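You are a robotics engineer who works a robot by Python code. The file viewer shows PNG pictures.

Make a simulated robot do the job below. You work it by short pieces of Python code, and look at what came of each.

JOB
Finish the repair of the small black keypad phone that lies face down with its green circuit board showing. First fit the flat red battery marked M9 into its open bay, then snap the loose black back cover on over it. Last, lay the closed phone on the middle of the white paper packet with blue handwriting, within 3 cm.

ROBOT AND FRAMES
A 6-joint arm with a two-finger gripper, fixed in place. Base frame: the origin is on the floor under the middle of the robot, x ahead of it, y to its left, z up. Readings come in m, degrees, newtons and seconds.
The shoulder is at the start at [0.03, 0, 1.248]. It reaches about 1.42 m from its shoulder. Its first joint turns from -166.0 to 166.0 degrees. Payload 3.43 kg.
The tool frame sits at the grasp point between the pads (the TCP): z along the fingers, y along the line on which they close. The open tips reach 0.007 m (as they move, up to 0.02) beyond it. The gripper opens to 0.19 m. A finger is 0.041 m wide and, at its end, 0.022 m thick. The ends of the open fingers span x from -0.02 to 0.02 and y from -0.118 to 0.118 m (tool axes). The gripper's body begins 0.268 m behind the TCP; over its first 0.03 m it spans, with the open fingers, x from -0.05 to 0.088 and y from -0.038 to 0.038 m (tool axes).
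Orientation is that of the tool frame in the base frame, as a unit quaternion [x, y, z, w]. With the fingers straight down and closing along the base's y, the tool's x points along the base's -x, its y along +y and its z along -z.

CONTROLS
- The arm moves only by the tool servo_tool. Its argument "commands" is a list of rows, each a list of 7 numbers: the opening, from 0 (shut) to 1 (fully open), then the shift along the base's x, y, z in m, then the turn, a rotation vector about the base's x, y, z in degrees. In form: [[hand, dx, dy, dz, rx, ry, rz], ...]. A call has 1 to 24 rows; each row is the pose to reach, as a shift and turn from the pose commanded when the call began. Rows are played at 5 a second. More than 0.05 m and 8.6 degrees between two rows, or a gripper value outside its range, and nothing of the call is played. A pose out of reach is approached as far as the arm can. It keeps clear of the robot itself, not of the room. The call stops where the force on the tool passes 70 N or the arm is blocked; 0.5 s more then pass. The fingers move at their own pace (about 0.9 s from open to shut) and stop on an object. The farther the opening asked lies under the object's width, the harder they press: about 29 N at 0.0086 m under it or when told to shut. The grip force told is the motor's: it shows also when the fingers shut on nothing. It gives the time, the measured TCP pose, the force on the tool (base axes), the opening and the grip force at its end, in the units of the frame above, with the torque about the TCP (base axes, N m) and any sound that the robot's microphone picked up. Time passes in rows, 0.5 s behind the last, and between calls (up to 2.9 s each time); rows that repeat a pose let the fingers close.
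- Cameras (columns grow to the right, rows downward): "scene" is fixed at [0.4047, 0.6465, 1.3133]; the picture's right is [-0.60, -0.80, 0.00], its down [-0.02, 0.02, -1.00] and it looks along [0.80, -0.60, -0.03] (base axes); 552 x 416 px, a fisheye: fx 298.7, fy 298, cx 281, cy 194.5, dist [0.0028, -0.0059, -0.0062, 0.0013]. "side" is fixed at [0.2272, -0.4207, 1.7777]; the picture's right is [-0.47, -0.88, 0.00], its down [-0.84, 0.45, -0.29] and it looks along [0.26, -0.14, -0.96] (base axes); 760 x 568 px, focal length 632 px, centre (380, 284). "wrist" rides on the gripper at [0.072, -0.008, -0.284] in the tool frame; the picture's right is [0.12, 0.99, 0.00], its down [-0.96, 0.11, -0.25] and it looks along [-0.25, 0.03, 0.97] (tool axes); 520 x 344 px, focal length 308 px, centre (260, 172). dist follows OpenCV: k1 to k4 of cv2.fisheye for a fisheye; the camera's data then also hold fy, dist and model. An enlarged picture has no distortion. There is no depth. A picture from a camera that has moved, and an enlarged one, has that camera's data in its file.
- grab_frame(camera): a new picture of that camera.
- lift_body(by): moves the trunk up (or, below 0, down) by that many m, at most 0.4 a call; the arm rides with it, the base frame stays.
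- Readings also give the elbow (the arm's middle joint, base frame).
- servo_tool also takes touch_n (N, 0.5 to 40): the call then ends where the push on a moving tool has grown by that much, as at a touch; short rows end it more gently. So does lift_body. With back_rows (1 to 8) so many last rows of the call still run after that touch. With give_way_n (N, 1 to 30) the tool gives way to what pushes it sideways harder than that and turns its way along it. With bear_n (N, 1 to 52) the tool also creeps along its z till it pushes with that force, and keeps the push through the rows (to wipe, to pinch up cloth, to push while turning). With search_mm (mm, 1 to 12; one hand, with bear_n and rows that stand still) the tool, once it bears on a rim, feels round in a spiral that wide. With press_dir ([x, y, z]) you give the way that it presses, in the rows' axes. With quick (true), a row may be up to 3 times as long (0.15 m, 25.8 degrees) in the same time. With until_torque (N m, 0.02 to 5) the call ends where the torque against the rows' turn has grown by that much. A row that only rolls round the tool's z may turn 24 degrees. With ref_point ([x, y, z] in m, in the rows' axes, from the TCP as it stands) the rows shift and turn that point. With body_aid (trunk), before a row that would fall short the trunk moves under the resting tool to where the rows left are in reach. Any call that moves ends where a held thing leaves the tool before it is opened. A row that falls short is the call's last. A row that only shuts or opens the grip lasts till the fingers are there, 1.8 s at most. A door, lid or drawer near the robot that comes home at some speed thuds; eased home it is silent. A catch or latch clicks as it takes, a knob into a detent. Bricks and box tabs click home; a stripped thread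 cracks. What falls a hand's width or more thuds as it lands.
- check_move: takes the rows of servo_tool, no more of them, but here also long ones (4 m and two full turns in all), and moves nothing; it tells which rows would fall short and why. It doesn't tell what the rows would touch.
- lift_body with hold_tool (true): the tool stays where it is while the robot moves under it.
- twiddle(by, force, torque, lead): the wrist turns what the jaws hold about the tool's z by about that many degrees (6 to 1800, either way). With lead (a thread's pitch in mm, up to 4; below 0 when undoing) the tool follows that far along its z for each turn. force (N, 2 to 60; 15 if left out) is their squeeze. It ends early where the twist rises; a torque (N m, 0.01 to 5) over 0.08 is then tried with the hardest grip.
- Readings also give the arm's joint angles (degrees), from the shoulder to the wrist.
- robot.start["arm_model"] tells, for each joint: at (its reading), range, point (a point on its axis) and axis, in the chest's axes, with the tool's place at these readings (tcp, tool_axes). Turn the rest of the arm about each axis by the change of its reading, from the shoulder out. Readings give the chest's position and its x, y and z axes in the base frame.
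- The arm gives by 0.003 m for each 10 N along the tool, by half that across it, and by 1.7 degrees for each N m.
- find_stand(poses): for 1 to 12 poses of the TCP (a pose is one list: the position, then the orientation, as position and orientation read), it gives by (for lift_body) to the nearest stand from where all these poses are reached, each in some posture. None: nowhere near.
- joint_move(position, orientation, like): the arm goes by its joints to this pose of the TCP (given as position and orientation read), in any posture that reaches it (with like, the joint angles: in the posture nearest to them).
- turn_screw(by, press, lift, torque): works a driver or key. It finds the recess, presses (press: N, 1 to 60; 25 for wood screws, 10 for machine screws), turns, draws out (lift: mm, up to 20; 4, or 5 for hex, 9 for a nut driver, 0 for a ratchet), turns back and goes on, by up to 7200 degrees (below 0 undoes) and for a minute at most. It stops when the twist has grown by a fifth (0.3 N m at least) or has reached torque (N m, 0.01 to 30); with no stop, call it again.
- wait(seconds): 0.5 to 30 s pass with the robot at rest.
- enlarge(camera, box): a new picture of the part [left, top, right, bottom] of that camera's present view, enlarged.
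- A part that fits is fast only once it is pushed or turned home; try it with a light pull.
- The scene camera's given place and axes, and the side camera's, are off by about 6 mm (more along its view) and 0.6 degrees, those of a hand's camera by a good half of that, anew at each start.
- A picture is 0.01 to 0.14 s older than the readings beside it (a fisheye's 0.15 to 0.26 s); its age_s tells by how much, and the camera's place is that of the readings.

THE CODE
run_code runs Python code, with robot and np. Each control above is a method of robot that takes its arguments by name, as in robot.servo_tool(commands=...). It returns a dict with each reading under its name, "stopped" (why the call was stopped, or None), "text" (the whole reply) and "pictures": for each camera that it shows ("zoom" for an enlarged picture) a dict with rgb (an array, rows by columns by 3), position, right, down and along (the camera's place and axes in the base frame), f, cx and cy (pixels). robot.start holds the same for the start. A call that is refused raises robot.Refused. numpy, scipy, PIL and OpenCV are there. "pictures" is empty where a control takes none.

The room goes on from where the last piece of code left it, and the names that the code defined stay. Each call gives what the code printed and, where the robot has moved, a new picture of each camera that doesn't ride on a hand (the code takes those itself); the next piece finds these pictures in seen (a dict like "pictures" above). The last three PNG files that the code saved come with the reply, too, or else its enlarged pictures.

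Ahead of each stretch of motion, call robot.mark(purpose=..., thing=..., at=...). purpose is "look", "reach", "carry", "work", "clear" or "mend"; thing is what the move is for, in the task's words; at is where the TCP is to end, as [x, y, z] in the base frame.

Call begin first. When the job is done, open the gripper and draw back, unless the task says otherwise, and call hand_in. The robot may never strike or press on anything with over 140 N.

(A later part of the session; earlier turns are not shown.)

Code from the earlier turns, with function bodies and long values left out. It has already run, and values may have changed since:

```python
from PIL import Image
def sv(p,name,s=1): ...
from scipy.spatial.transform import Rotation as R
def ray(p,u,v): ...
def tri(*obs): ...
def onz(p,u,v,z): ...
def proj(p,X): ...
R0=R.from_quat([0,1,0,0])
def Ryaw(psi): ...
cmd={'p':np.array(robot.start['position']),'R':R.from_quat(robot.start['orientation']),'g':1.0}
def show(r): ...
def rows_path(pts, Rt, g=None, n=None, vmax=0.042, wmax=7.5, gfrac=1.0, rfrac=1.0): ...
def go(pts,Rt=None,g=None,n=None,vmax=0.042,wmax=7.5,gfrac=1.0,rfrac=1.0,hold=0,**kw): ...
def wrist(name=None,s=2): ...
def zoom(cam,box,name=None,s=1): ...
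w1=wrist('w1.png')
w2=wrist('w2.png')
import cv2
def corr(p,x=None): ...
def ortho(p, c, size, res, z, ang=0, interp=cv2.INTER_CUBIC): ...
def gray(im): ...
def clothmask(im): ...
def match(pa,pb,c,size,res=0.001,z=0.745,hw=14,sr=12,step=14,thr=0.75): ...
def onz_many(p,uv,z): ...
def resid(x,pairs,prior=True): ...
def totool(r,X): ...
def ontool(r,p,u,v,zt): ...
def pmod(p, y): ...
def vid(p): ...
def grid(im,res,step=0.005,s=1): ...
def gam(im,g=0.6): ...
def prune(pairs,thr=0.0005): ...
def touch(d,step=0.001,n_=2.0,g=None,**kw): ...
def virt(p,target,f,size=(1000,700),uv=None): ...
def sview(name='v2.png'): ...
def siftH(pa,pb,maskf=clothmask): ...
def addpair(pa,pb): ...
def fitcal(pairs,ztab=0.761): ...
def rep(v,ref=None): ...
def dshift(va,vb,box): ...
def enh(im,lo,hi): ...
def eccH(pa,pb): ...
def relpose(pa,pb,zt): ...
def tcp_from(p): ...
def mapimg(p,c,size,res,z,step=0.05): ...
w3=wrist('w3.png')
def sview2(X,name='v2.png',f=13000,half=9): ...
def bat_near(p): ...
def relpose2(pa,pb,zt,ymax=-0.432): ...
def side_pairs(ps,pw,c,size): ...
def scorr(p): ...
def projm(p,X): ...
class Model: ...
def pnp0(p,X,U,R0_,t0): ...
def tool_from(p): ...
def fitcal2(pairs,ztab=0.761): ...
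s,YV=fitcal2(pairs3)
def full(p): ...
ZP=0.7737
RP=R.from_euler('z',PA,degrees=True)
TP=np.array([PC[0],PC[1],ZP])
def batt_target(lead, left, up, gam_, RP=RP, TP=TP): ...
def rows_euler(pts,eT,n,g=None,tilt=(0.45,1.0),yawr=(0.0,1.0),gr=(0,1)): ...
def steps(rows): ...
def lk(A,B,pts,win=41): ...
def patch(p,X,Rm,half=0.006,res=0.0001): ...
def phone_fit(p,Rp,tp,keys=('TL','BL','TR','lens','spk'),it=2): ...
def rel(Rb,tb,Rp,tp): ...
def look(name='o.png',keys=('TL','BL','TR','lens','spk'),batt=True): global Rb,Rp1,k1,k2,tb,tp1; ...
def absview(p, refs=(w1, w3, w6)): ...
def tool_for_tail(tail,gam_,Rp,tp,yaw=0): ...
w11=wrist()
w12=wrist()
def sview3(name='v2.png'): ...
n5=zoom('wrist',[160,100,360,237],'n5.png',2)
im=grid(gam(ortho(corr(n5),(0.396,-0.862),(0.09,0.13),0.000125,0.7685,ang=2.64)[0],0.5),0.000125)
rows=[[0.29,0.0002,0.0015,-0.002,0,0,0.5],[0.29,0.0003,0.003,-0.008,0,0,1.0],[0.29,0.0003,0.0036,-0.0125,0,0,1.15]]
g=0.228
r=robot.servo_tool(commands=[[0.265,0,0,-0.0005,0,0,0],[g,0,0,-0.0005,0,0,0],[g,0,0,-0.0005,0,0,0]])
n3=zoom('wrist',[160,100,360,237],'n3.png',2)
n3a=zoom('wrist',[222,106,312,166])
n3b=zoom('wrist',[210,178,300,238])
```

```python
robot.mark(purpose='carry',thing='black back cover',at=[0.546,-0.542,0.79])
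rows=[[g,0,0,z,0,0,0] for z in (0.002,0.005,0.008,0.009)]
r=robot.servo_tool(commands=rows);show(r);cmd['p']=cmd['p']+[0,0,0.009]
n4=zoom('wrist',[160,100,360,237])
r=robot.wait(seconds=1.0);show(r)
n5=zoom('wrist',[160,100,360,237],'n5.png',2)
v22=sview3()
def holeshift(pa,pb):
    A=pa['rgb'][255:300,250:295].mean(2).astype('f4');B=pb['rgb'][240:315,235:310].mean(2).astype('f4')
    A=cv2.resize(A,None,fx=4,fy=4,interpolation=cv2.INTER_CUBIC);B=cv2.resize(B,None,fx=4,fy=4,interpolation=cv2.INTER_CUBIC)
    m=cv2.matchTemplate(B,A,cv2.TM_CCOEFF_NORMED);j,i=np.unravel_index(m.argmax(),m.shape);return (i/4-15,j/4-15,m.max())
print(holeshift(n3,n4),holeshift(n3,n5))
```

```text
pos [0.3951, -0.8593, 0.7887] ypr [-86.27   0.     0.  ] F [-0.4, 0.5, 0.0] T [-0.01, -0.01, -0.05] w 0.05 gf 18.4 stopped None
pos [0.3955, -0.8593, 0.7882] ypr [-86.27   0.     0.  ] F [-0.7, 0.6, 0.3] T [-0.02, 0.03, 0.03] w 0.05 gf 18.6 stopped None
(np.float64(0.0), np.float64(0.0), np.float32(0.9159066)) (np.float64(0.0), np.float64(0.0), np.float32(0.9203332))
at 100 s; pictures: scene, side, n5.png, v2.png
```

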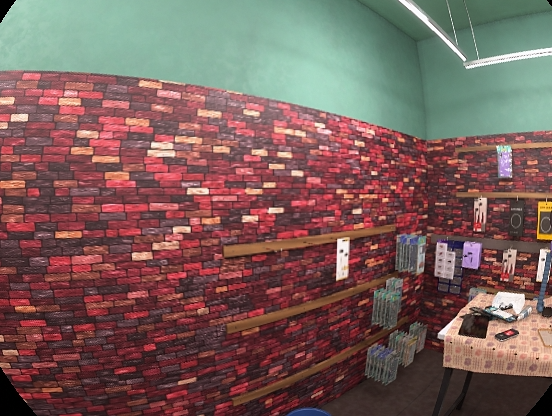

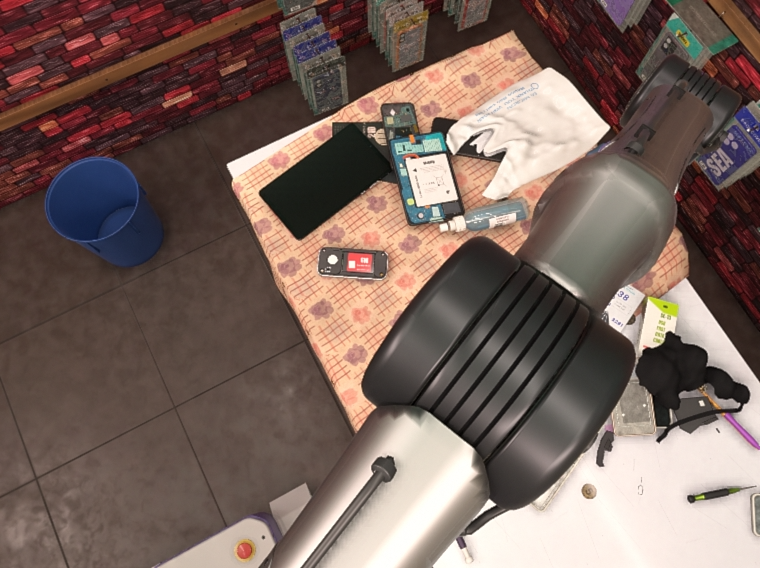

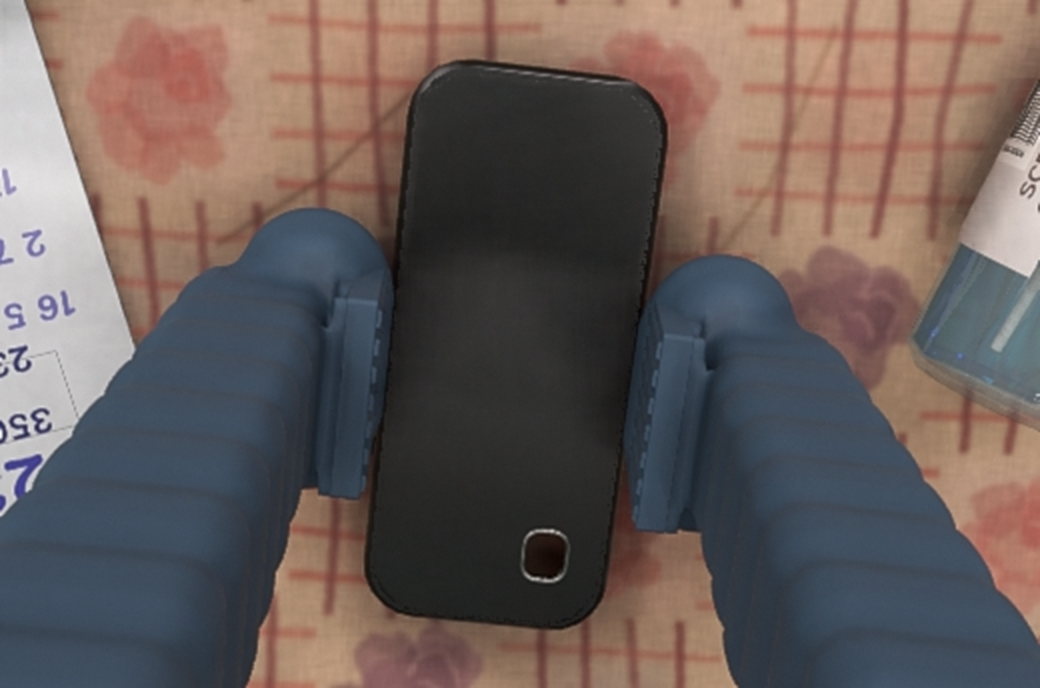

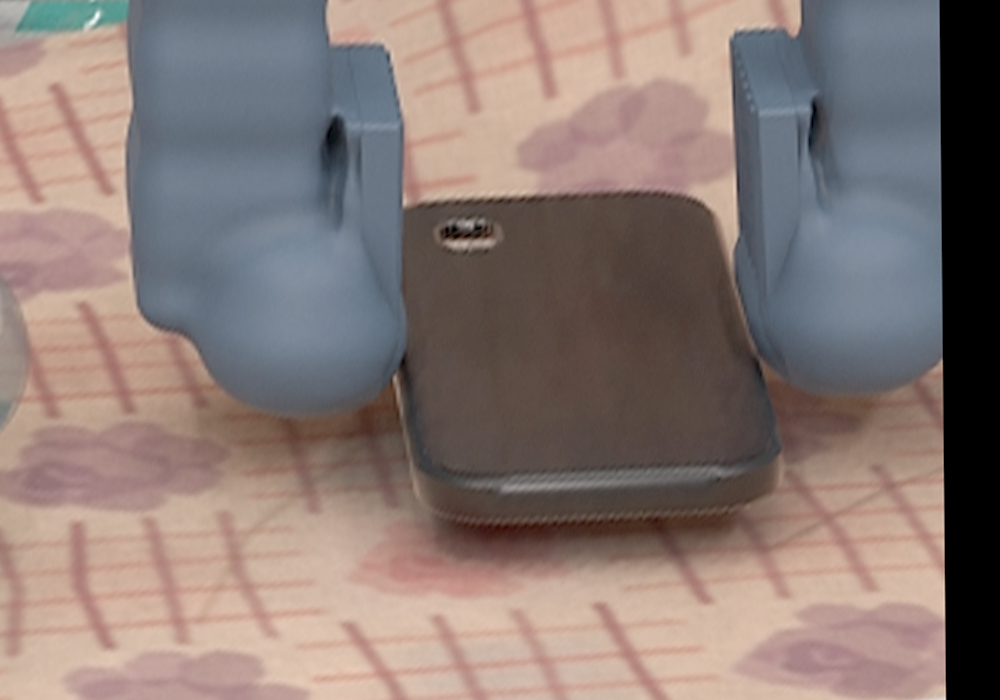

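```python
Rt_,tt_=tool_from(n3);print(tt_)
def edge_pts(p,c,ang,z,side,rng,guess,res=0.00005):
    # silhouette of the dark cover; cover frame x toward the hole end
    Rc=R.from_euler('z',ang,degrees=True);out=[]
    for s_ in rng:
        t=np.arange(-0.004,0.004,res)+guess
        Q=np.stack([np.full_like(t,s_),t*side[1],0*t],1) if side[0]==0 else np.stack([t*side[0],np.full_like(t,s_),0*t],1)
        X=Rc.apply(Q)+[c[0],c[1],z];m=projm(p,X)-.5
        if m.min()<2 or m[:,0].max()>517 or m[:,1].max()>341: continue
        gcol=cv2.remap(p['rgb'][...,0].astype('f4'),m[:,:1].astype('f4'),m[:,1:].astype('f4'),cv2.INTER_LINEAR).ravel()
        hi=np.median(gcol[-30:]);lo=np.percentile(gcol[:90],10)
        if hi-lo<40: continue
        k=np.where(gcol<lo+0.4*(hi-lo))[0].max();out.append((s_,t[k]))
    return np.array(out)
c0=np.array([0.3955,-0.8593]);a0=-86.2;zt=tt_[2]-0.0196
L_=np.vstack([edge_pts(corr(p),c0,a0,zt+0.0053,(0,1),rg,0.0258) for p,rg in ((n3a,np.arange(-0.044,-0.022,0.001)),(n3b,np.arange(0.022,0.044,0.001)))])
R_=np.vstack([edge_pts(corr(p),c0,a0,zt+0.0053,(0,-1),rg,0.0258) for p,rg in ((n3a,np.arange(-0.044,-0.022,0.001)),(n3b,np.arange(0.022,0.044,0.001)))])
N_=edge_pts(corr(n3a),c0,a0,zt+0.0003,(-1,0),np.arange(-0.012,0.012,0.001),0.0588)
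F_=edge_pts(corr(n3b),c0,a0,zt+0.006,(1,0),np.arange(-0.012,0.012,0.001),0.0588)
from scipy.stats import theilslopes
fl,fr=theilslopes(L_[:,1],L_[:,0],method='joint'),theilslopes(R_[:,1],R_[:,0],method='joint')
print(len(L_),len(R_),len(N_),len(F_),fl[:2],fr[:2],np.median(N_[:,1]),np.median(F_[:,1]))
ang=a0+np.degrees((fl[0]-fr[0])/2);off=np.array([(np.median(F_[:,1])+0.0002-np.median(N_[:,1]))/2,(fl[1]-fr[1])/2,0])
Rc=R.from_euler('z',ang,degrees=True);tc=np.array([*c0,zt])+R.from_euler('z',a0,degrees=True).apply(off)
cR,cT=Rt_.inv()*Rc,Rt_.inv().apply(tc-tt_);print('size',fl[1]+fr[1],np.median(F_[:,1])+np.median(N_[:,1]),ang,tc,'in tool',cT,cR.as_matrix())
ims=[grid(gam(ortho(corr(p),tc,(0.13,0.062),0.0001,zt+0.0053,ang=ang)[0],0.5),0.0001) for p in (n3a,n3b)]
Image.fromarray(np.maximum(*ims)).save('o.png')
```

```text
[ 0.396  -0.8607  0.7814]
32 31 24 24 (np.float64(0.0008000512032770328), np.float64(0.027179201868919575)) (np.float64(-0.0006172839506173015), np.float64(0.024726543209876523)) 0.058699999999999974 0.05904999999999997
size 0.0519057450787961 0.11774999999999994 -86.15939633876317 [ 0.3967 -0.8595  0.7618] in tool [0.0012 0.0008 0.0196] [[-1.      0.0012 -0.0011]
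 [ 0.0012  1.     -0.0001]
 [ 0.0011 -0.0001 -1.    ]]
at 100 s; pictures: o.png
```

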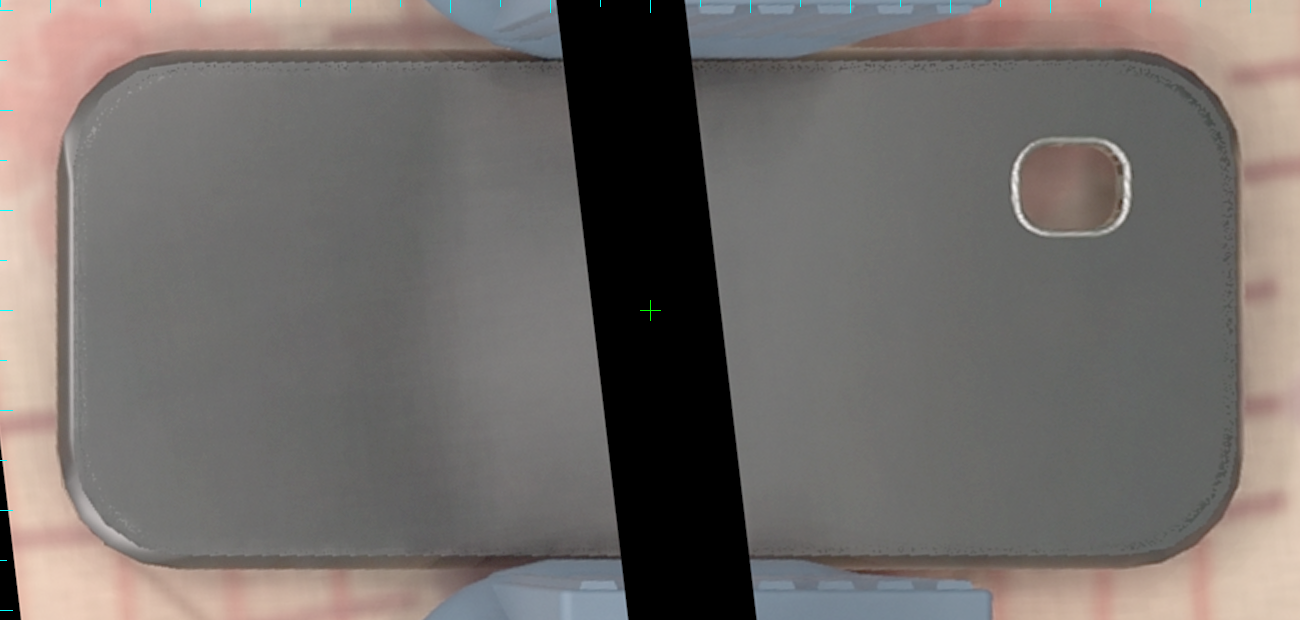

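```python
absview(w11);Rp2,tp2=phone_fit(full(w11),RP,TP,('TL','BL','TR','lens','spk'));tp2[2]=ZP
def tool_for_cover(xyz,Rp,tp):
    Rt=Rp*cR.inv();return tp+Rp.apply(np.array(xyz)/1000)-Rt.apply(cT),Rt
pT,RT=tool_for_cover([-45,0,12],Rp2,tp2);eT=(RT*R0.inv()).as_euler('ZYX',degrees=True);print(pT,eT)
rows,pe,Re,g=rows_euler([[0.396,-0.855,0.86],[0.41,-0.75,0.85],[0.47,-0.66,0.845],pT],eT,21,tilt=(0,1),yawr=(0.07,0.98))
print(steps(rows),robot.check_move(commands=rows)['text']);print((np.array(rows)[:,1:4]+cmd['p']).round(3)[::2])
r=robot.servo_tool(commands=rows);show(r);cmd['p']=pe;cmd['R']=Re;r21=r
n6=zoom('wrist',[160,100,360,237]);print(holeshift(n3,n6))
q1=zoom('wrist',[200,195,320,275],'q1.png',2);w14=wrist('w14.png')
absview(w14);Rp2,tp2=phone_fit(full(q1),Rp2,tp2,('TL','BL','lens','spk'))
def cover_rel(p,Rp,tp):
    Rt_,tt_=tool_from(pmod(p,YV.get(vid(p),np.zeros(6))));Rc=Rt_*cR;tc=tt_+Rt_.apply(cT)
    a=(Rp.inv()*Rc).as_euler('ZYX',degrees=True);d=Rp.inv().apply(tc-tp)*1000;print('cover in phone',d.round(2),a.round(2));return d,a
d,a=cover_rel(w14,Rp2,tp2)
```

```text
abs 341 [-1.83  0.35 -0.11  0.83  0.11 -0.77] 0.26
phone [ 0.5461 -0.5425  0.7741] 57.67 [0.84, 0.83, 0.75, 0.46, 0.89] [ 0.09 -0.28  0.01  0.16 -0.03  0.02  0.01  0.09 -0.08 -0.14  0.04]
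[ 0.5233 -0.58    0.8053] [57.6073 -0.0645 -0.0033]
(np.float64(0.01799624128413823), np.float64(8.31447761797028)) every row is in reach
[[ 0.396 -0.859  0.794]
 [ 0.398 -0.846  0.82 ]
 [ 0.405 -0.815  0.837]
 [ 0.416 -0.781  0.844]
 [ 0.429 -0.748  0.845]
 [ 0.443 -0.715  0.842]
 [ 0.46  -0.683  0.838]
 [ 0.477 -0.652  0.831]
 [ 0.495 -0.623  0.823]
 [ 0.514 -0.594  0.812]
 [ 0.523 -0.58   0.805]]
pos [0.5236, -0.5788, 0.8061] ypr [57.64 -0.46 -0.12] F [0.6, 0.1, 0.2] T [0.02, -0.01, 0.02] w 0.05 gf 18.2 stopped None
(np.float64(0.25), np.float64(0.5), np.float32(0.705509))
abs 321 [-4.14  0.79  1.28  1.18  2.43  0.31] 0.24
phone [ 0.5462 -0.5422  0.7735] 57.79 [0.82, 0.84, 0.96, 0.98] [ 0.02  0.01  0.01  0.02  0.01  0.03 -0.05 -0.07 -0.02]
cover in phone [-43.69  -1.    12.2 ] [-0.1  -0.12 -0.11]
at 105 s; pictures: scene, side, q1.png, w14.png
```

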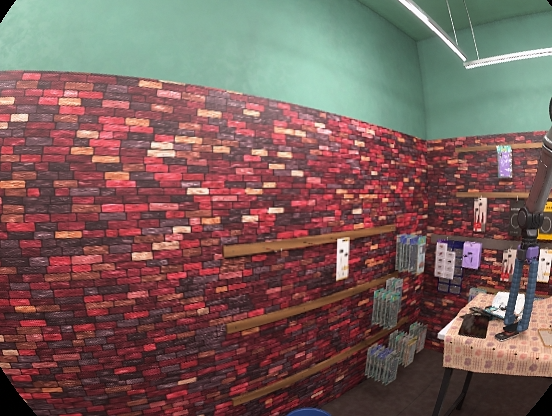

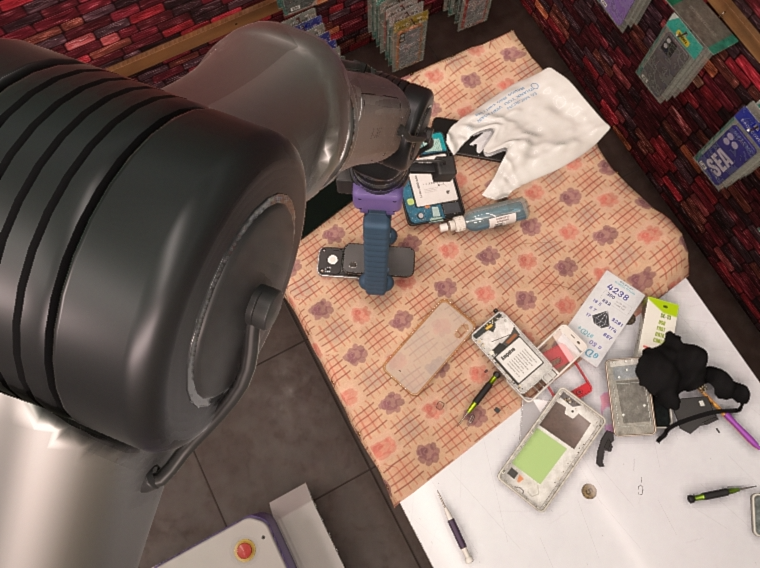

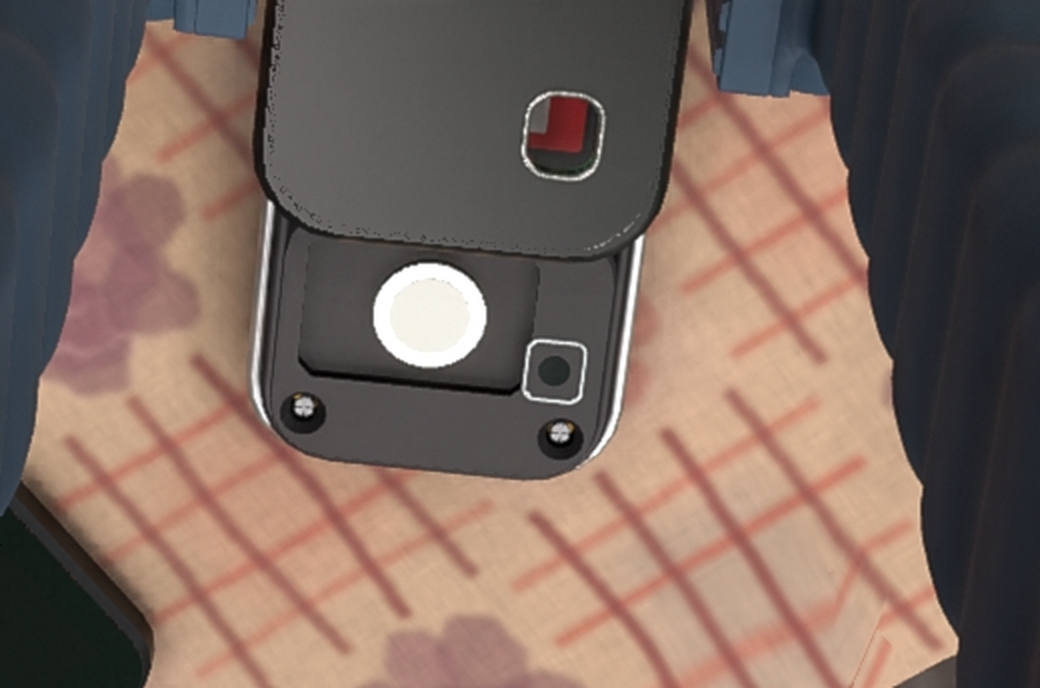

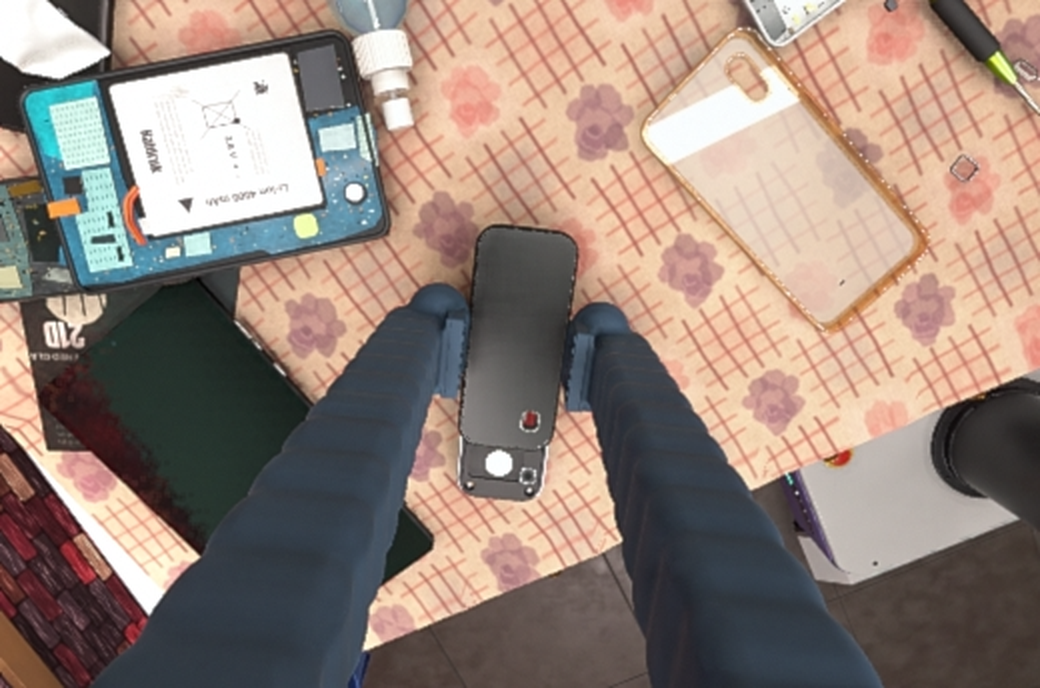

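```python
dd=Rp2.apply((np.array([0,0,2.0])-d)/1000)
Rn=R.from_rotvec(Rp2.apply(-a[::-1]),degrees=True)*cmd['R']
r=go([cmd['p']+dd*[0.8,0.8,0.1],cmd['p']+dd],Rn,n=6)
w15=wrist();absview(w15);d,a=cover_rel(w15,Rp2,tp2)
n7=zoom('wrist',[160,100,360,237],'n7.png',2);q2a=zoom('wrist',[222,106,312,166],'q2a.png',2);q2b=zoom('wrist',[210,178,300,238])
Rt_,tt_=tool_from(q2a);Rc=Rt_*cR;tc=tt_+Rt_.apply(cT);ang=Rc.as_euler('ZYX',degrees=True)[0]
vv=sview2([0.56,-0.545,0.755],f=9000,half=15)
```

```text
pos [0.5457, -0.5421, 0.7946] ypr [57.9  -0.16  0.04] F [-0.4, -0.3, 0.0] T [-0.02, 0.06, -0.01] w 0.05 gf 18.6 stopped None
abs 366 [-3.04 -1.51  0.75  0.33  1.71  0.39] 0.24
cover in phone [-0.91  0.02  1.78] [ 0.35  0.03 -0.09]
at 106 s; pictures: scene, side, n7.png, q2a.png, v2.png
```

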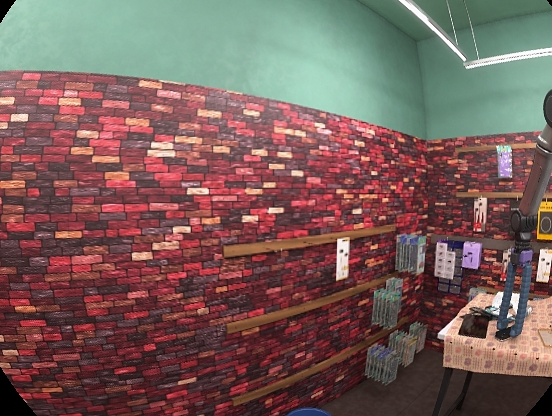

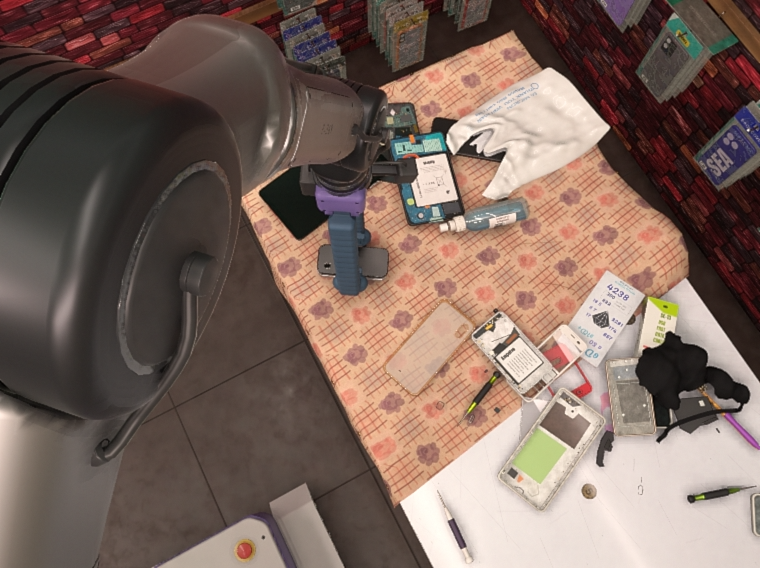

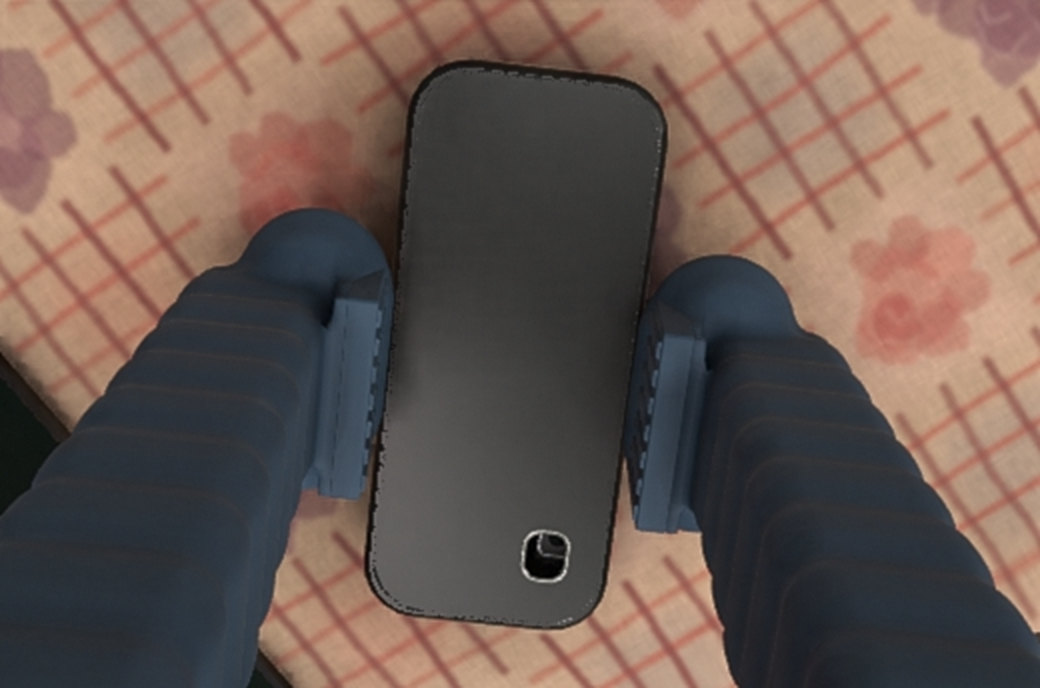

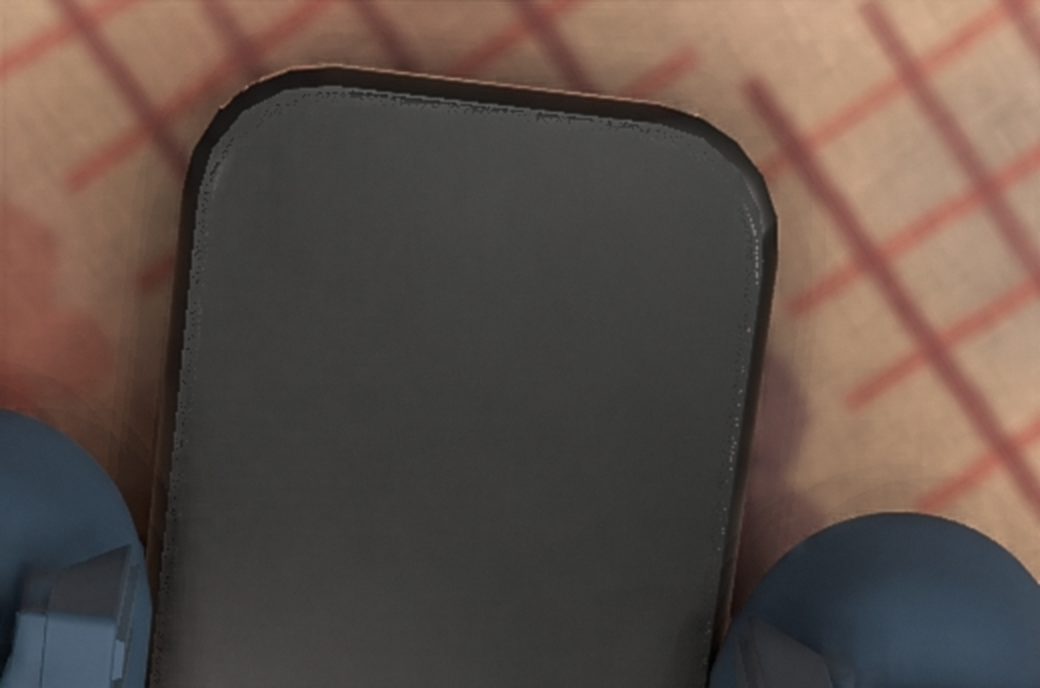

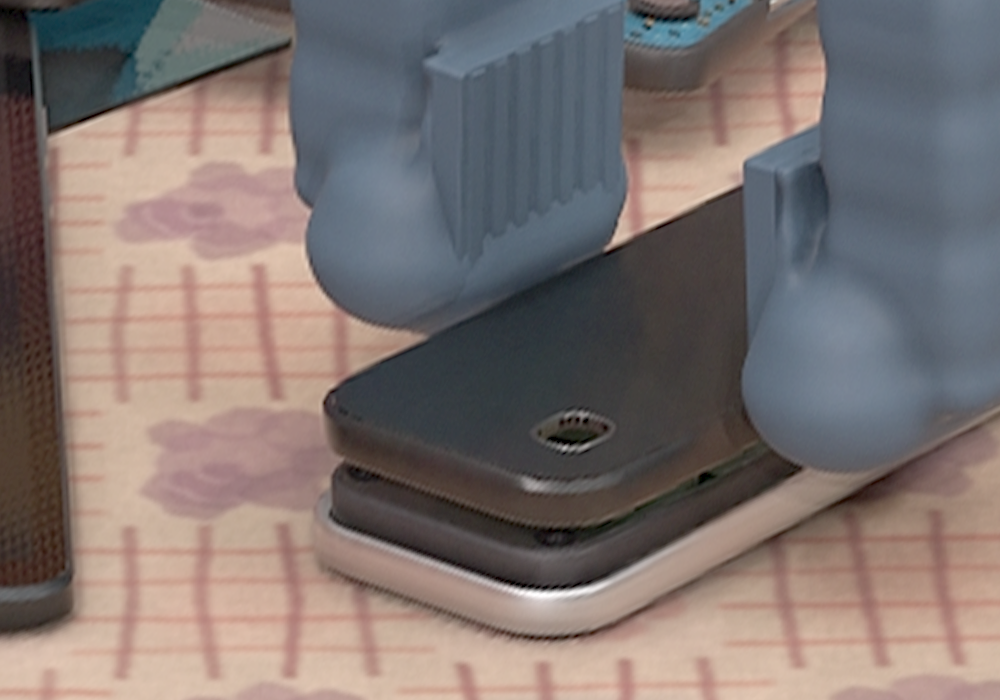

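```python
dd=Rp2.apply([0.0009,0,-0.0008])
r=robot.servo_tool(commands=[[cmd['g'],*map(float,dd),0,0,-0.3]]+[[cmd['g'],*map(float,dd+[0,0,-0.0007*(i+1)]),0,0,-0.3] for i in range(12)],touch_n=3.0);show(r);print(r['text'])
cmd['p']=np.array(r['position']);cmd['R']=R.from_rotvec([0,0,-0.3],degrees=True)*cmd['R']
w16=wrist();absview(w16);d,a=cover_rel(w16,Rp2,tp2)
n8=zoom('wrist',[160,100,360,237],'n8.png',2);print(holeshift(n7,n8))
vv=sview2([0.56,-0.545,0.755],f=9000,half=15)
```

```text
pos [0.5474, -0.5407, 0.7884] ypr [57.64  0.05  0.16] F [-0.3, 0.1, 2.3] T [-0.1, 0.12, 0.01] w 0.05 gf 18.3 stopped None
time: 109.2
position: [0.5474, -0.5407, 0.7884]
orientation: [-0.482, 0.876, 0.001, -0.001]
force: [-0.3, 0.1, 2.3]
ft_torque: [-0.1, 0.12, 0.01]
grip_width: 0.05
grip_force: 18.3
joint angles: [46.3, 53.8, 0.0, 95.0, -0.1, 31.3, -103.8]
elbow: [0.3671, -0.3539, 1.5497]
joints allow a turn about the tool's z of: [270.0, -70.0]
trunk travel left (down, up): [-0.225, 0.215]
chest position: [0.0015, -0.0002, 1.2455]
chest axes: [[1.0, 0.0, -0.0007], [0.0, 1.0, -0.0001], [0.0007, 0.0001, 1.0]]
abs 363 [ 0.22 -0.49 -0.38  0.31  1.22  0.03] 0.32
cover in phone [-0.4  -0.44 -5.62] [-0.17  0.16  0.  ]
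(np.float64(0.0), np.float64(0.0), np.float32(0.69677484))
at 109 s; pictures: scene, side, n8.png, v2.png
```

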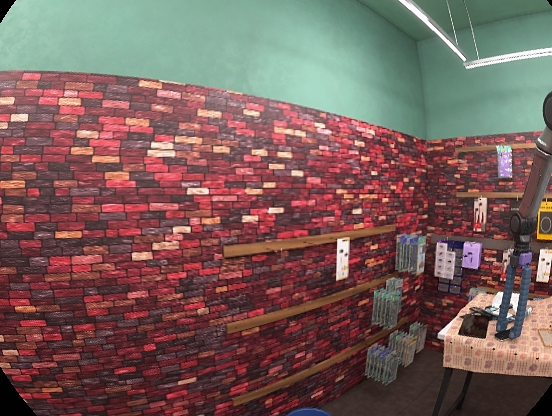

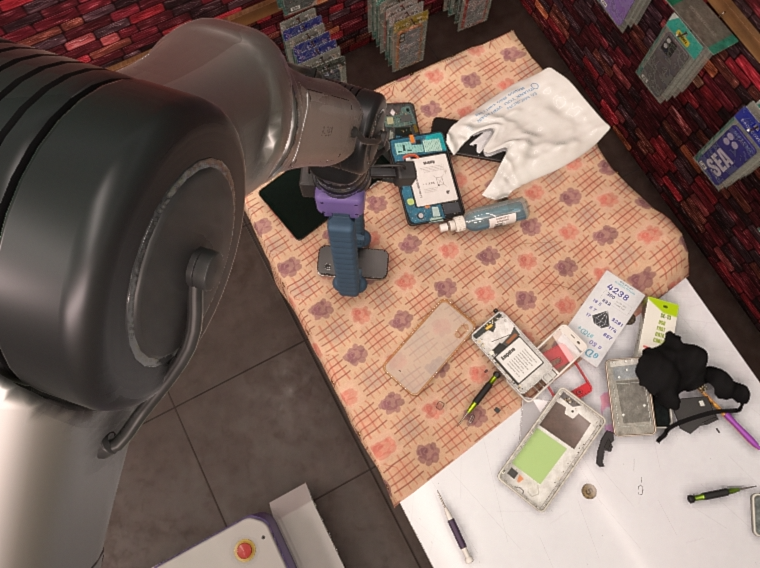

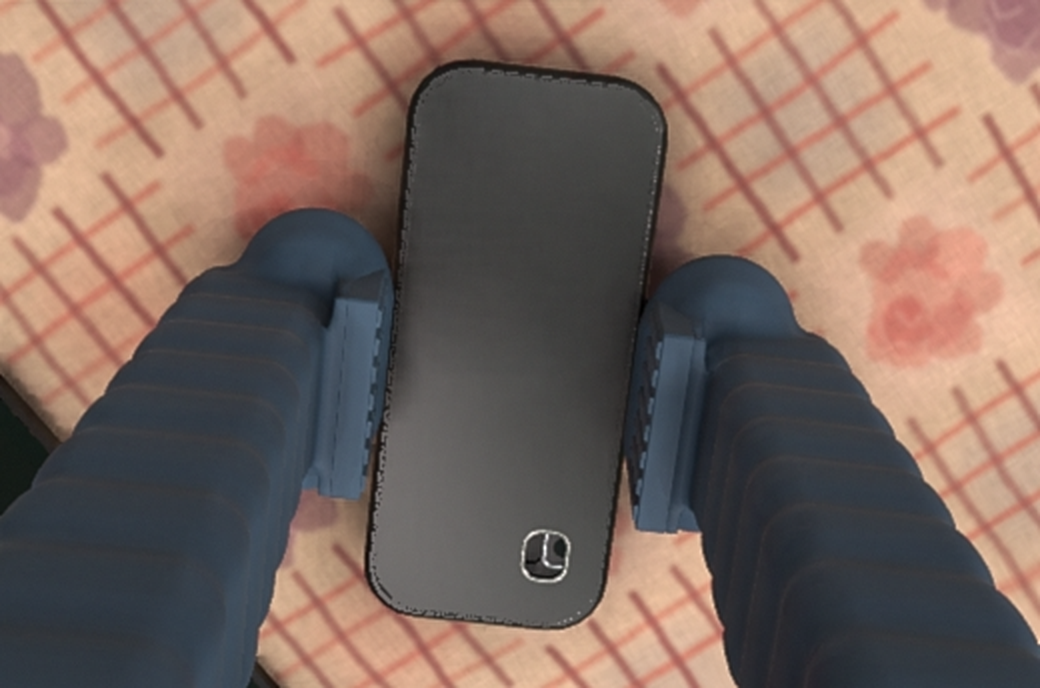

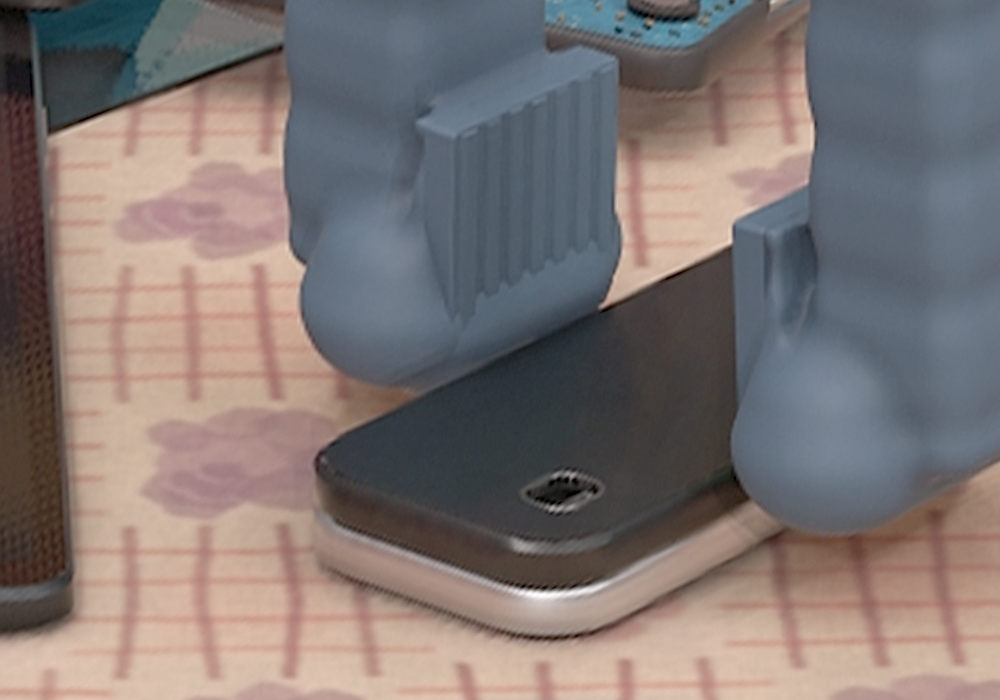

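```python
robot.mark(purpose='work',thing='black back cover',at=[0.5465,-0.542,0.787])
r=touch([0,0,-0.011],step=0.001,n_=18);print(r['text'])
w17=wrist();absview(w17);d,a=cover_rel(w17,Rp2,tp2)
n9=zoom('wrist',[160,100,360,237],'n9.png',2);print(holeshift(n8,n9))
vA=vv;vv=sview2([0.56,-0.545,0.755],f=9000,half=15)
print(dshift(vA,vv,(480,450,640,560)),dshift(vA,vv,(420,100,620,330)))
```

```text
pos [0.5465, -0.5405, 0.7862] ypr [57.49 -0.11  0.2 ] F [-0.4, -0.7, 3.2] T [0.02, 0.0, -0.02] w 0.0508 gf 17.9 stopped stopped in row 10: the force on the tool changed by as much as was asked; the commanded pose now lies on the row's line, as far along as the tool got
time: 111.7
position: [0.5465, -0.5405, 0.7862]
orientation: [-0.481, 0.877, 0.002, 0.0]
force: [-0.4, -0.7, 3.2]
ft_torque: [0.02, 0.0, -0.02]
grip_width: 0.0508
grip_force: 17.9
joint angles: [46.4, 53.9, 0.0, 94.8, 0.3, 31.3, -104.2]
elbow: [0.3653, -0.3544, 1.5444]
joints allow a turn about the tool's z of: [270.0, -70.0]
trunk travel left (down, up): [-0.225, 0.215]
chest position: [0.0015, -0.0003, 1.2454]
chest axes: [[1.0, 0.0, -0.0007], [0.0, 1.0, 0.0], [0.0007, 0.0, 1.0]]
heard: snap
stopped in row 10: the force on the tool changed by as much as was asked; the commanded pose now lies on the row's line, as far along as the tool got
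abs 371 [-4.01 -0.45  1.47  0.11  1.17  0.07] 0.25
cover in phone [ 0.36 -0.55 -6.74] [-0.15 -0.03 -0.08]
(np.float64(-0.25), np.float64(0.5), np.float32(0.8797661))
(-3, 5, 0.9) (-5, 5, 0.94)
at 112 s; pictures: scene, side, n9.png, v2.png
```

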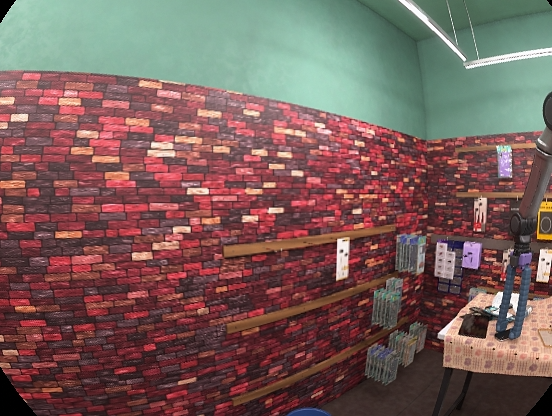

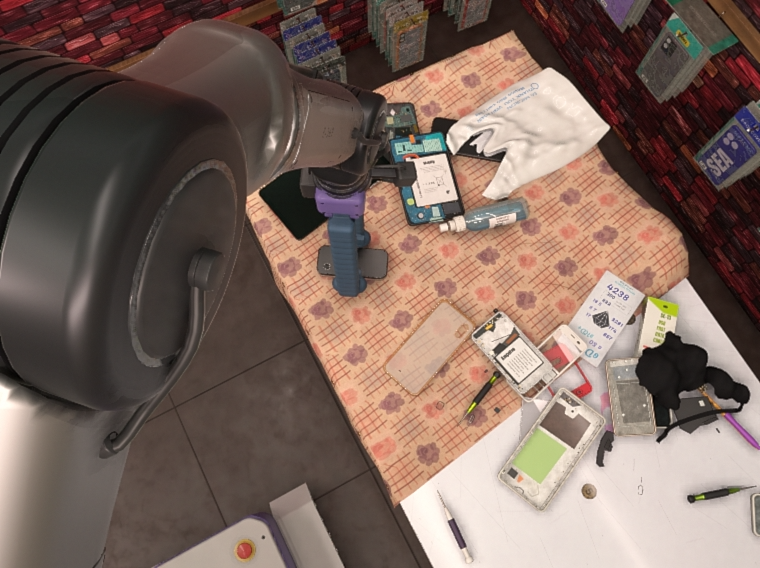

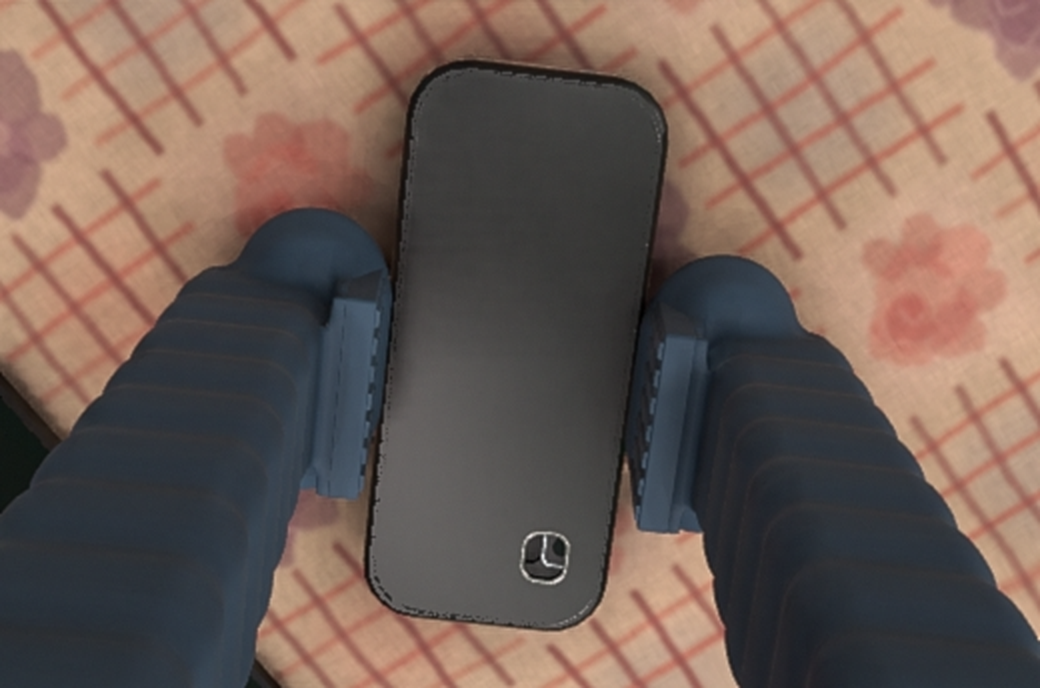

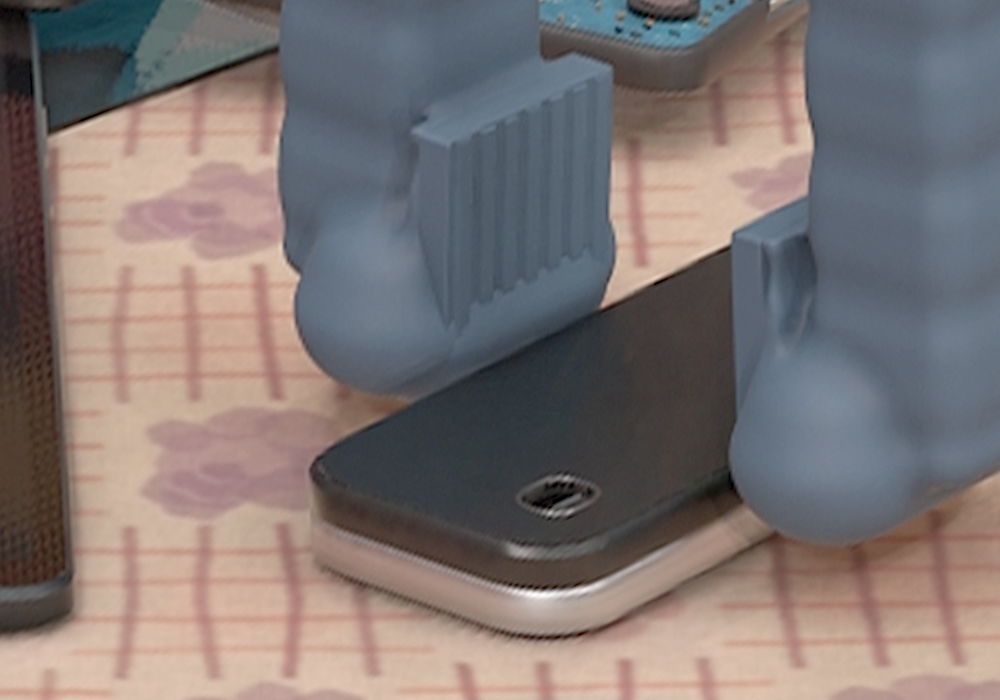

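```python
zp=zoom('side',[540,255,690,385],'zp.png',1.3)
absview(w12,(w1,w2,w3));
Image.fromarray(np.hstack([mapimg(p,(0.27,-0.86),(0.24,0.28),0.0004,0.764,0.02) for p in (pmod(w2,YV[vid(w2)]),pmod(w12,YV[vid(w12)]))]+[mapimg(scorr(zp),(0.27,-0.86),(0.24,0.28),0.0004,0.764,0.02)])).save('o.png')
sv(w12,'w12.png',2)
```

```text
abs 79 [-0.05 -0.48  0.62  0.41 -0.15 -0.06] 0.23
at 112 s; pictures: zp.png, o.png, w12.png
```

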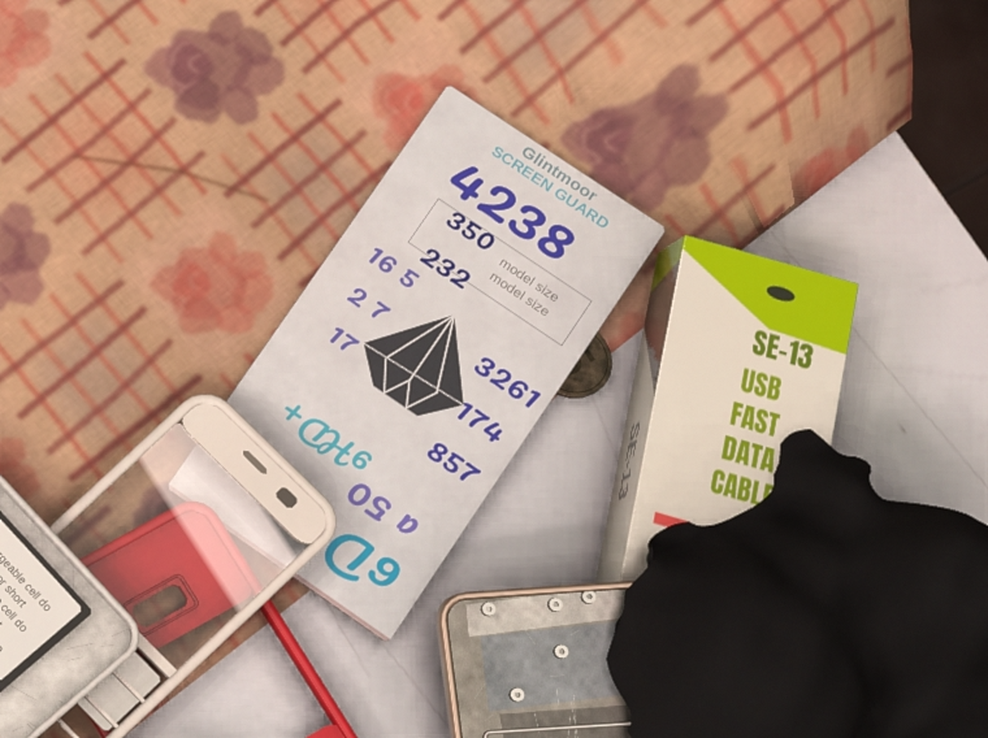

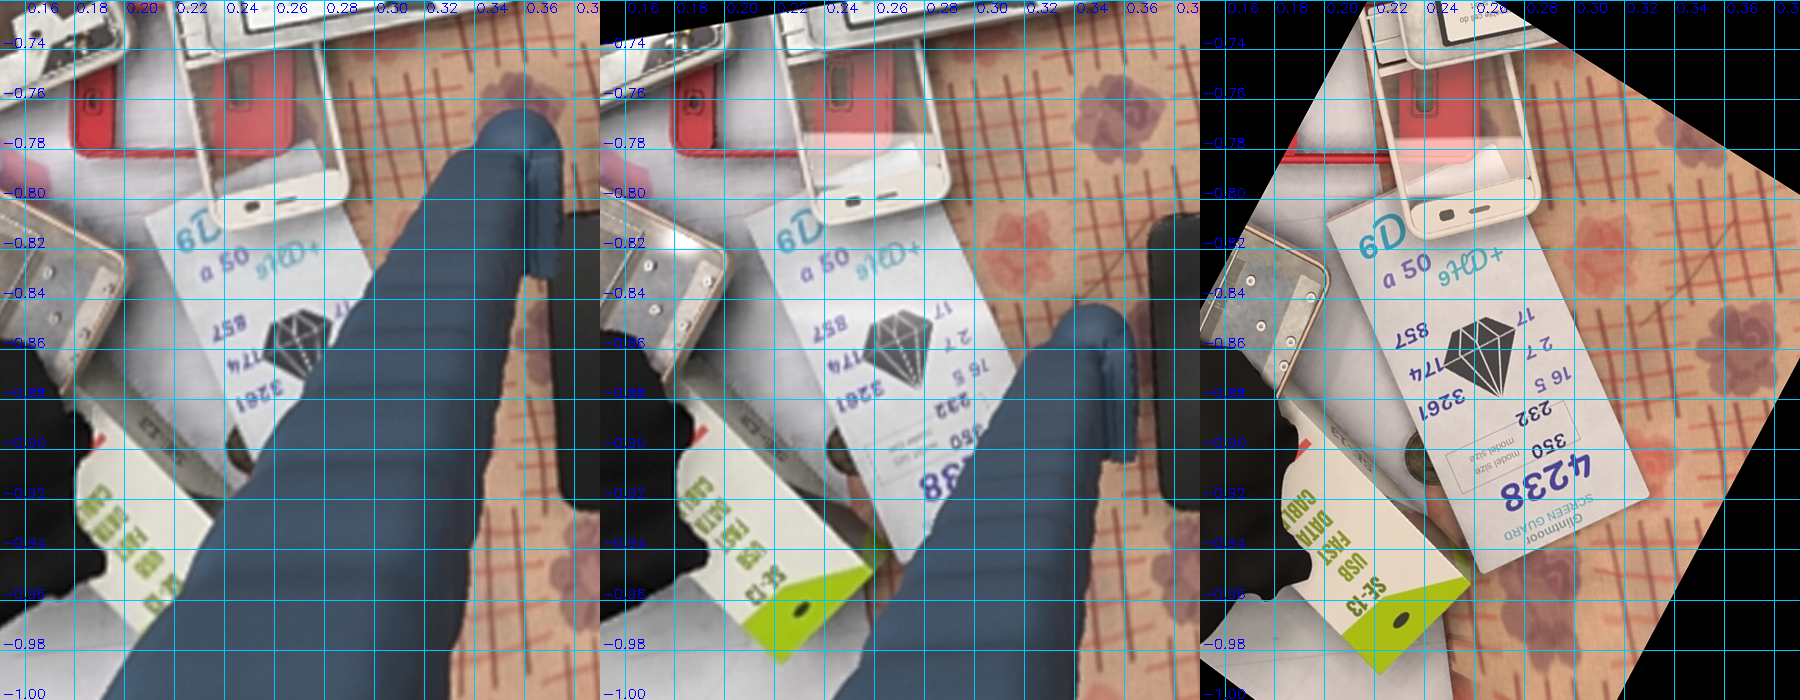

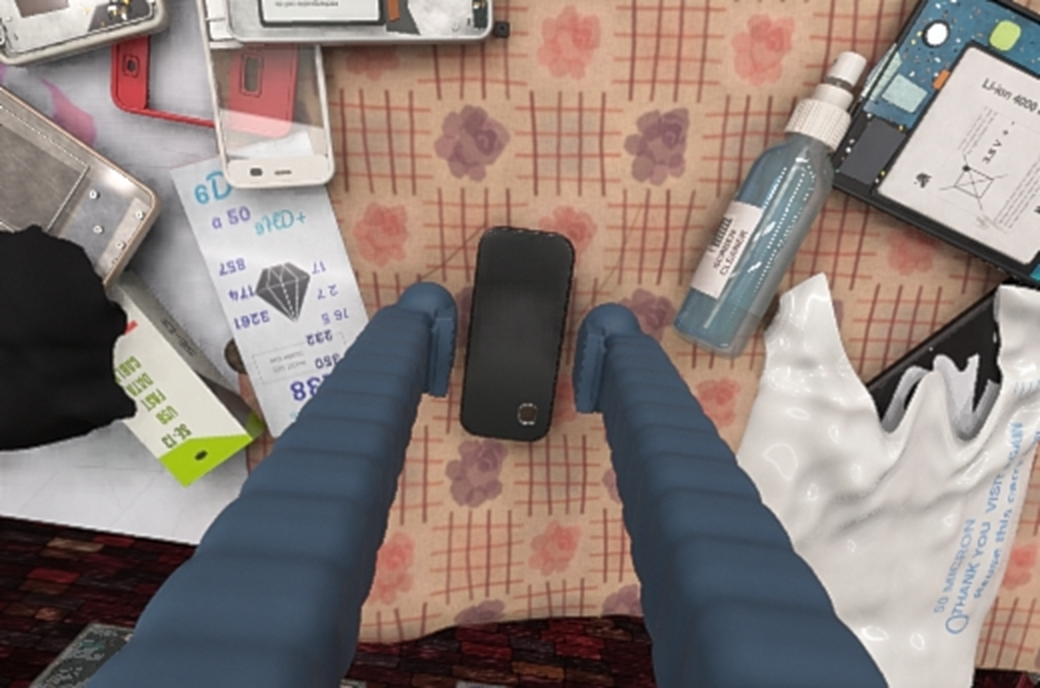

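```python
print(cmd)
sview2([0.56,-0.545,0.755],'a.png',f=9000,half=15)
```

```text
{'p': array([ 0.5465, -0.5405,  0.7862]), 'R': Rotation.from_matrix(array([[-0.5387, -0.8425, -0.0021],
                            [-0.8425,  0.5387,  0.0003],
                            [ 0.0009,  0.0019, -1.    ]])), 'g': 0.228}
at 112 s; pictures: a.png
```

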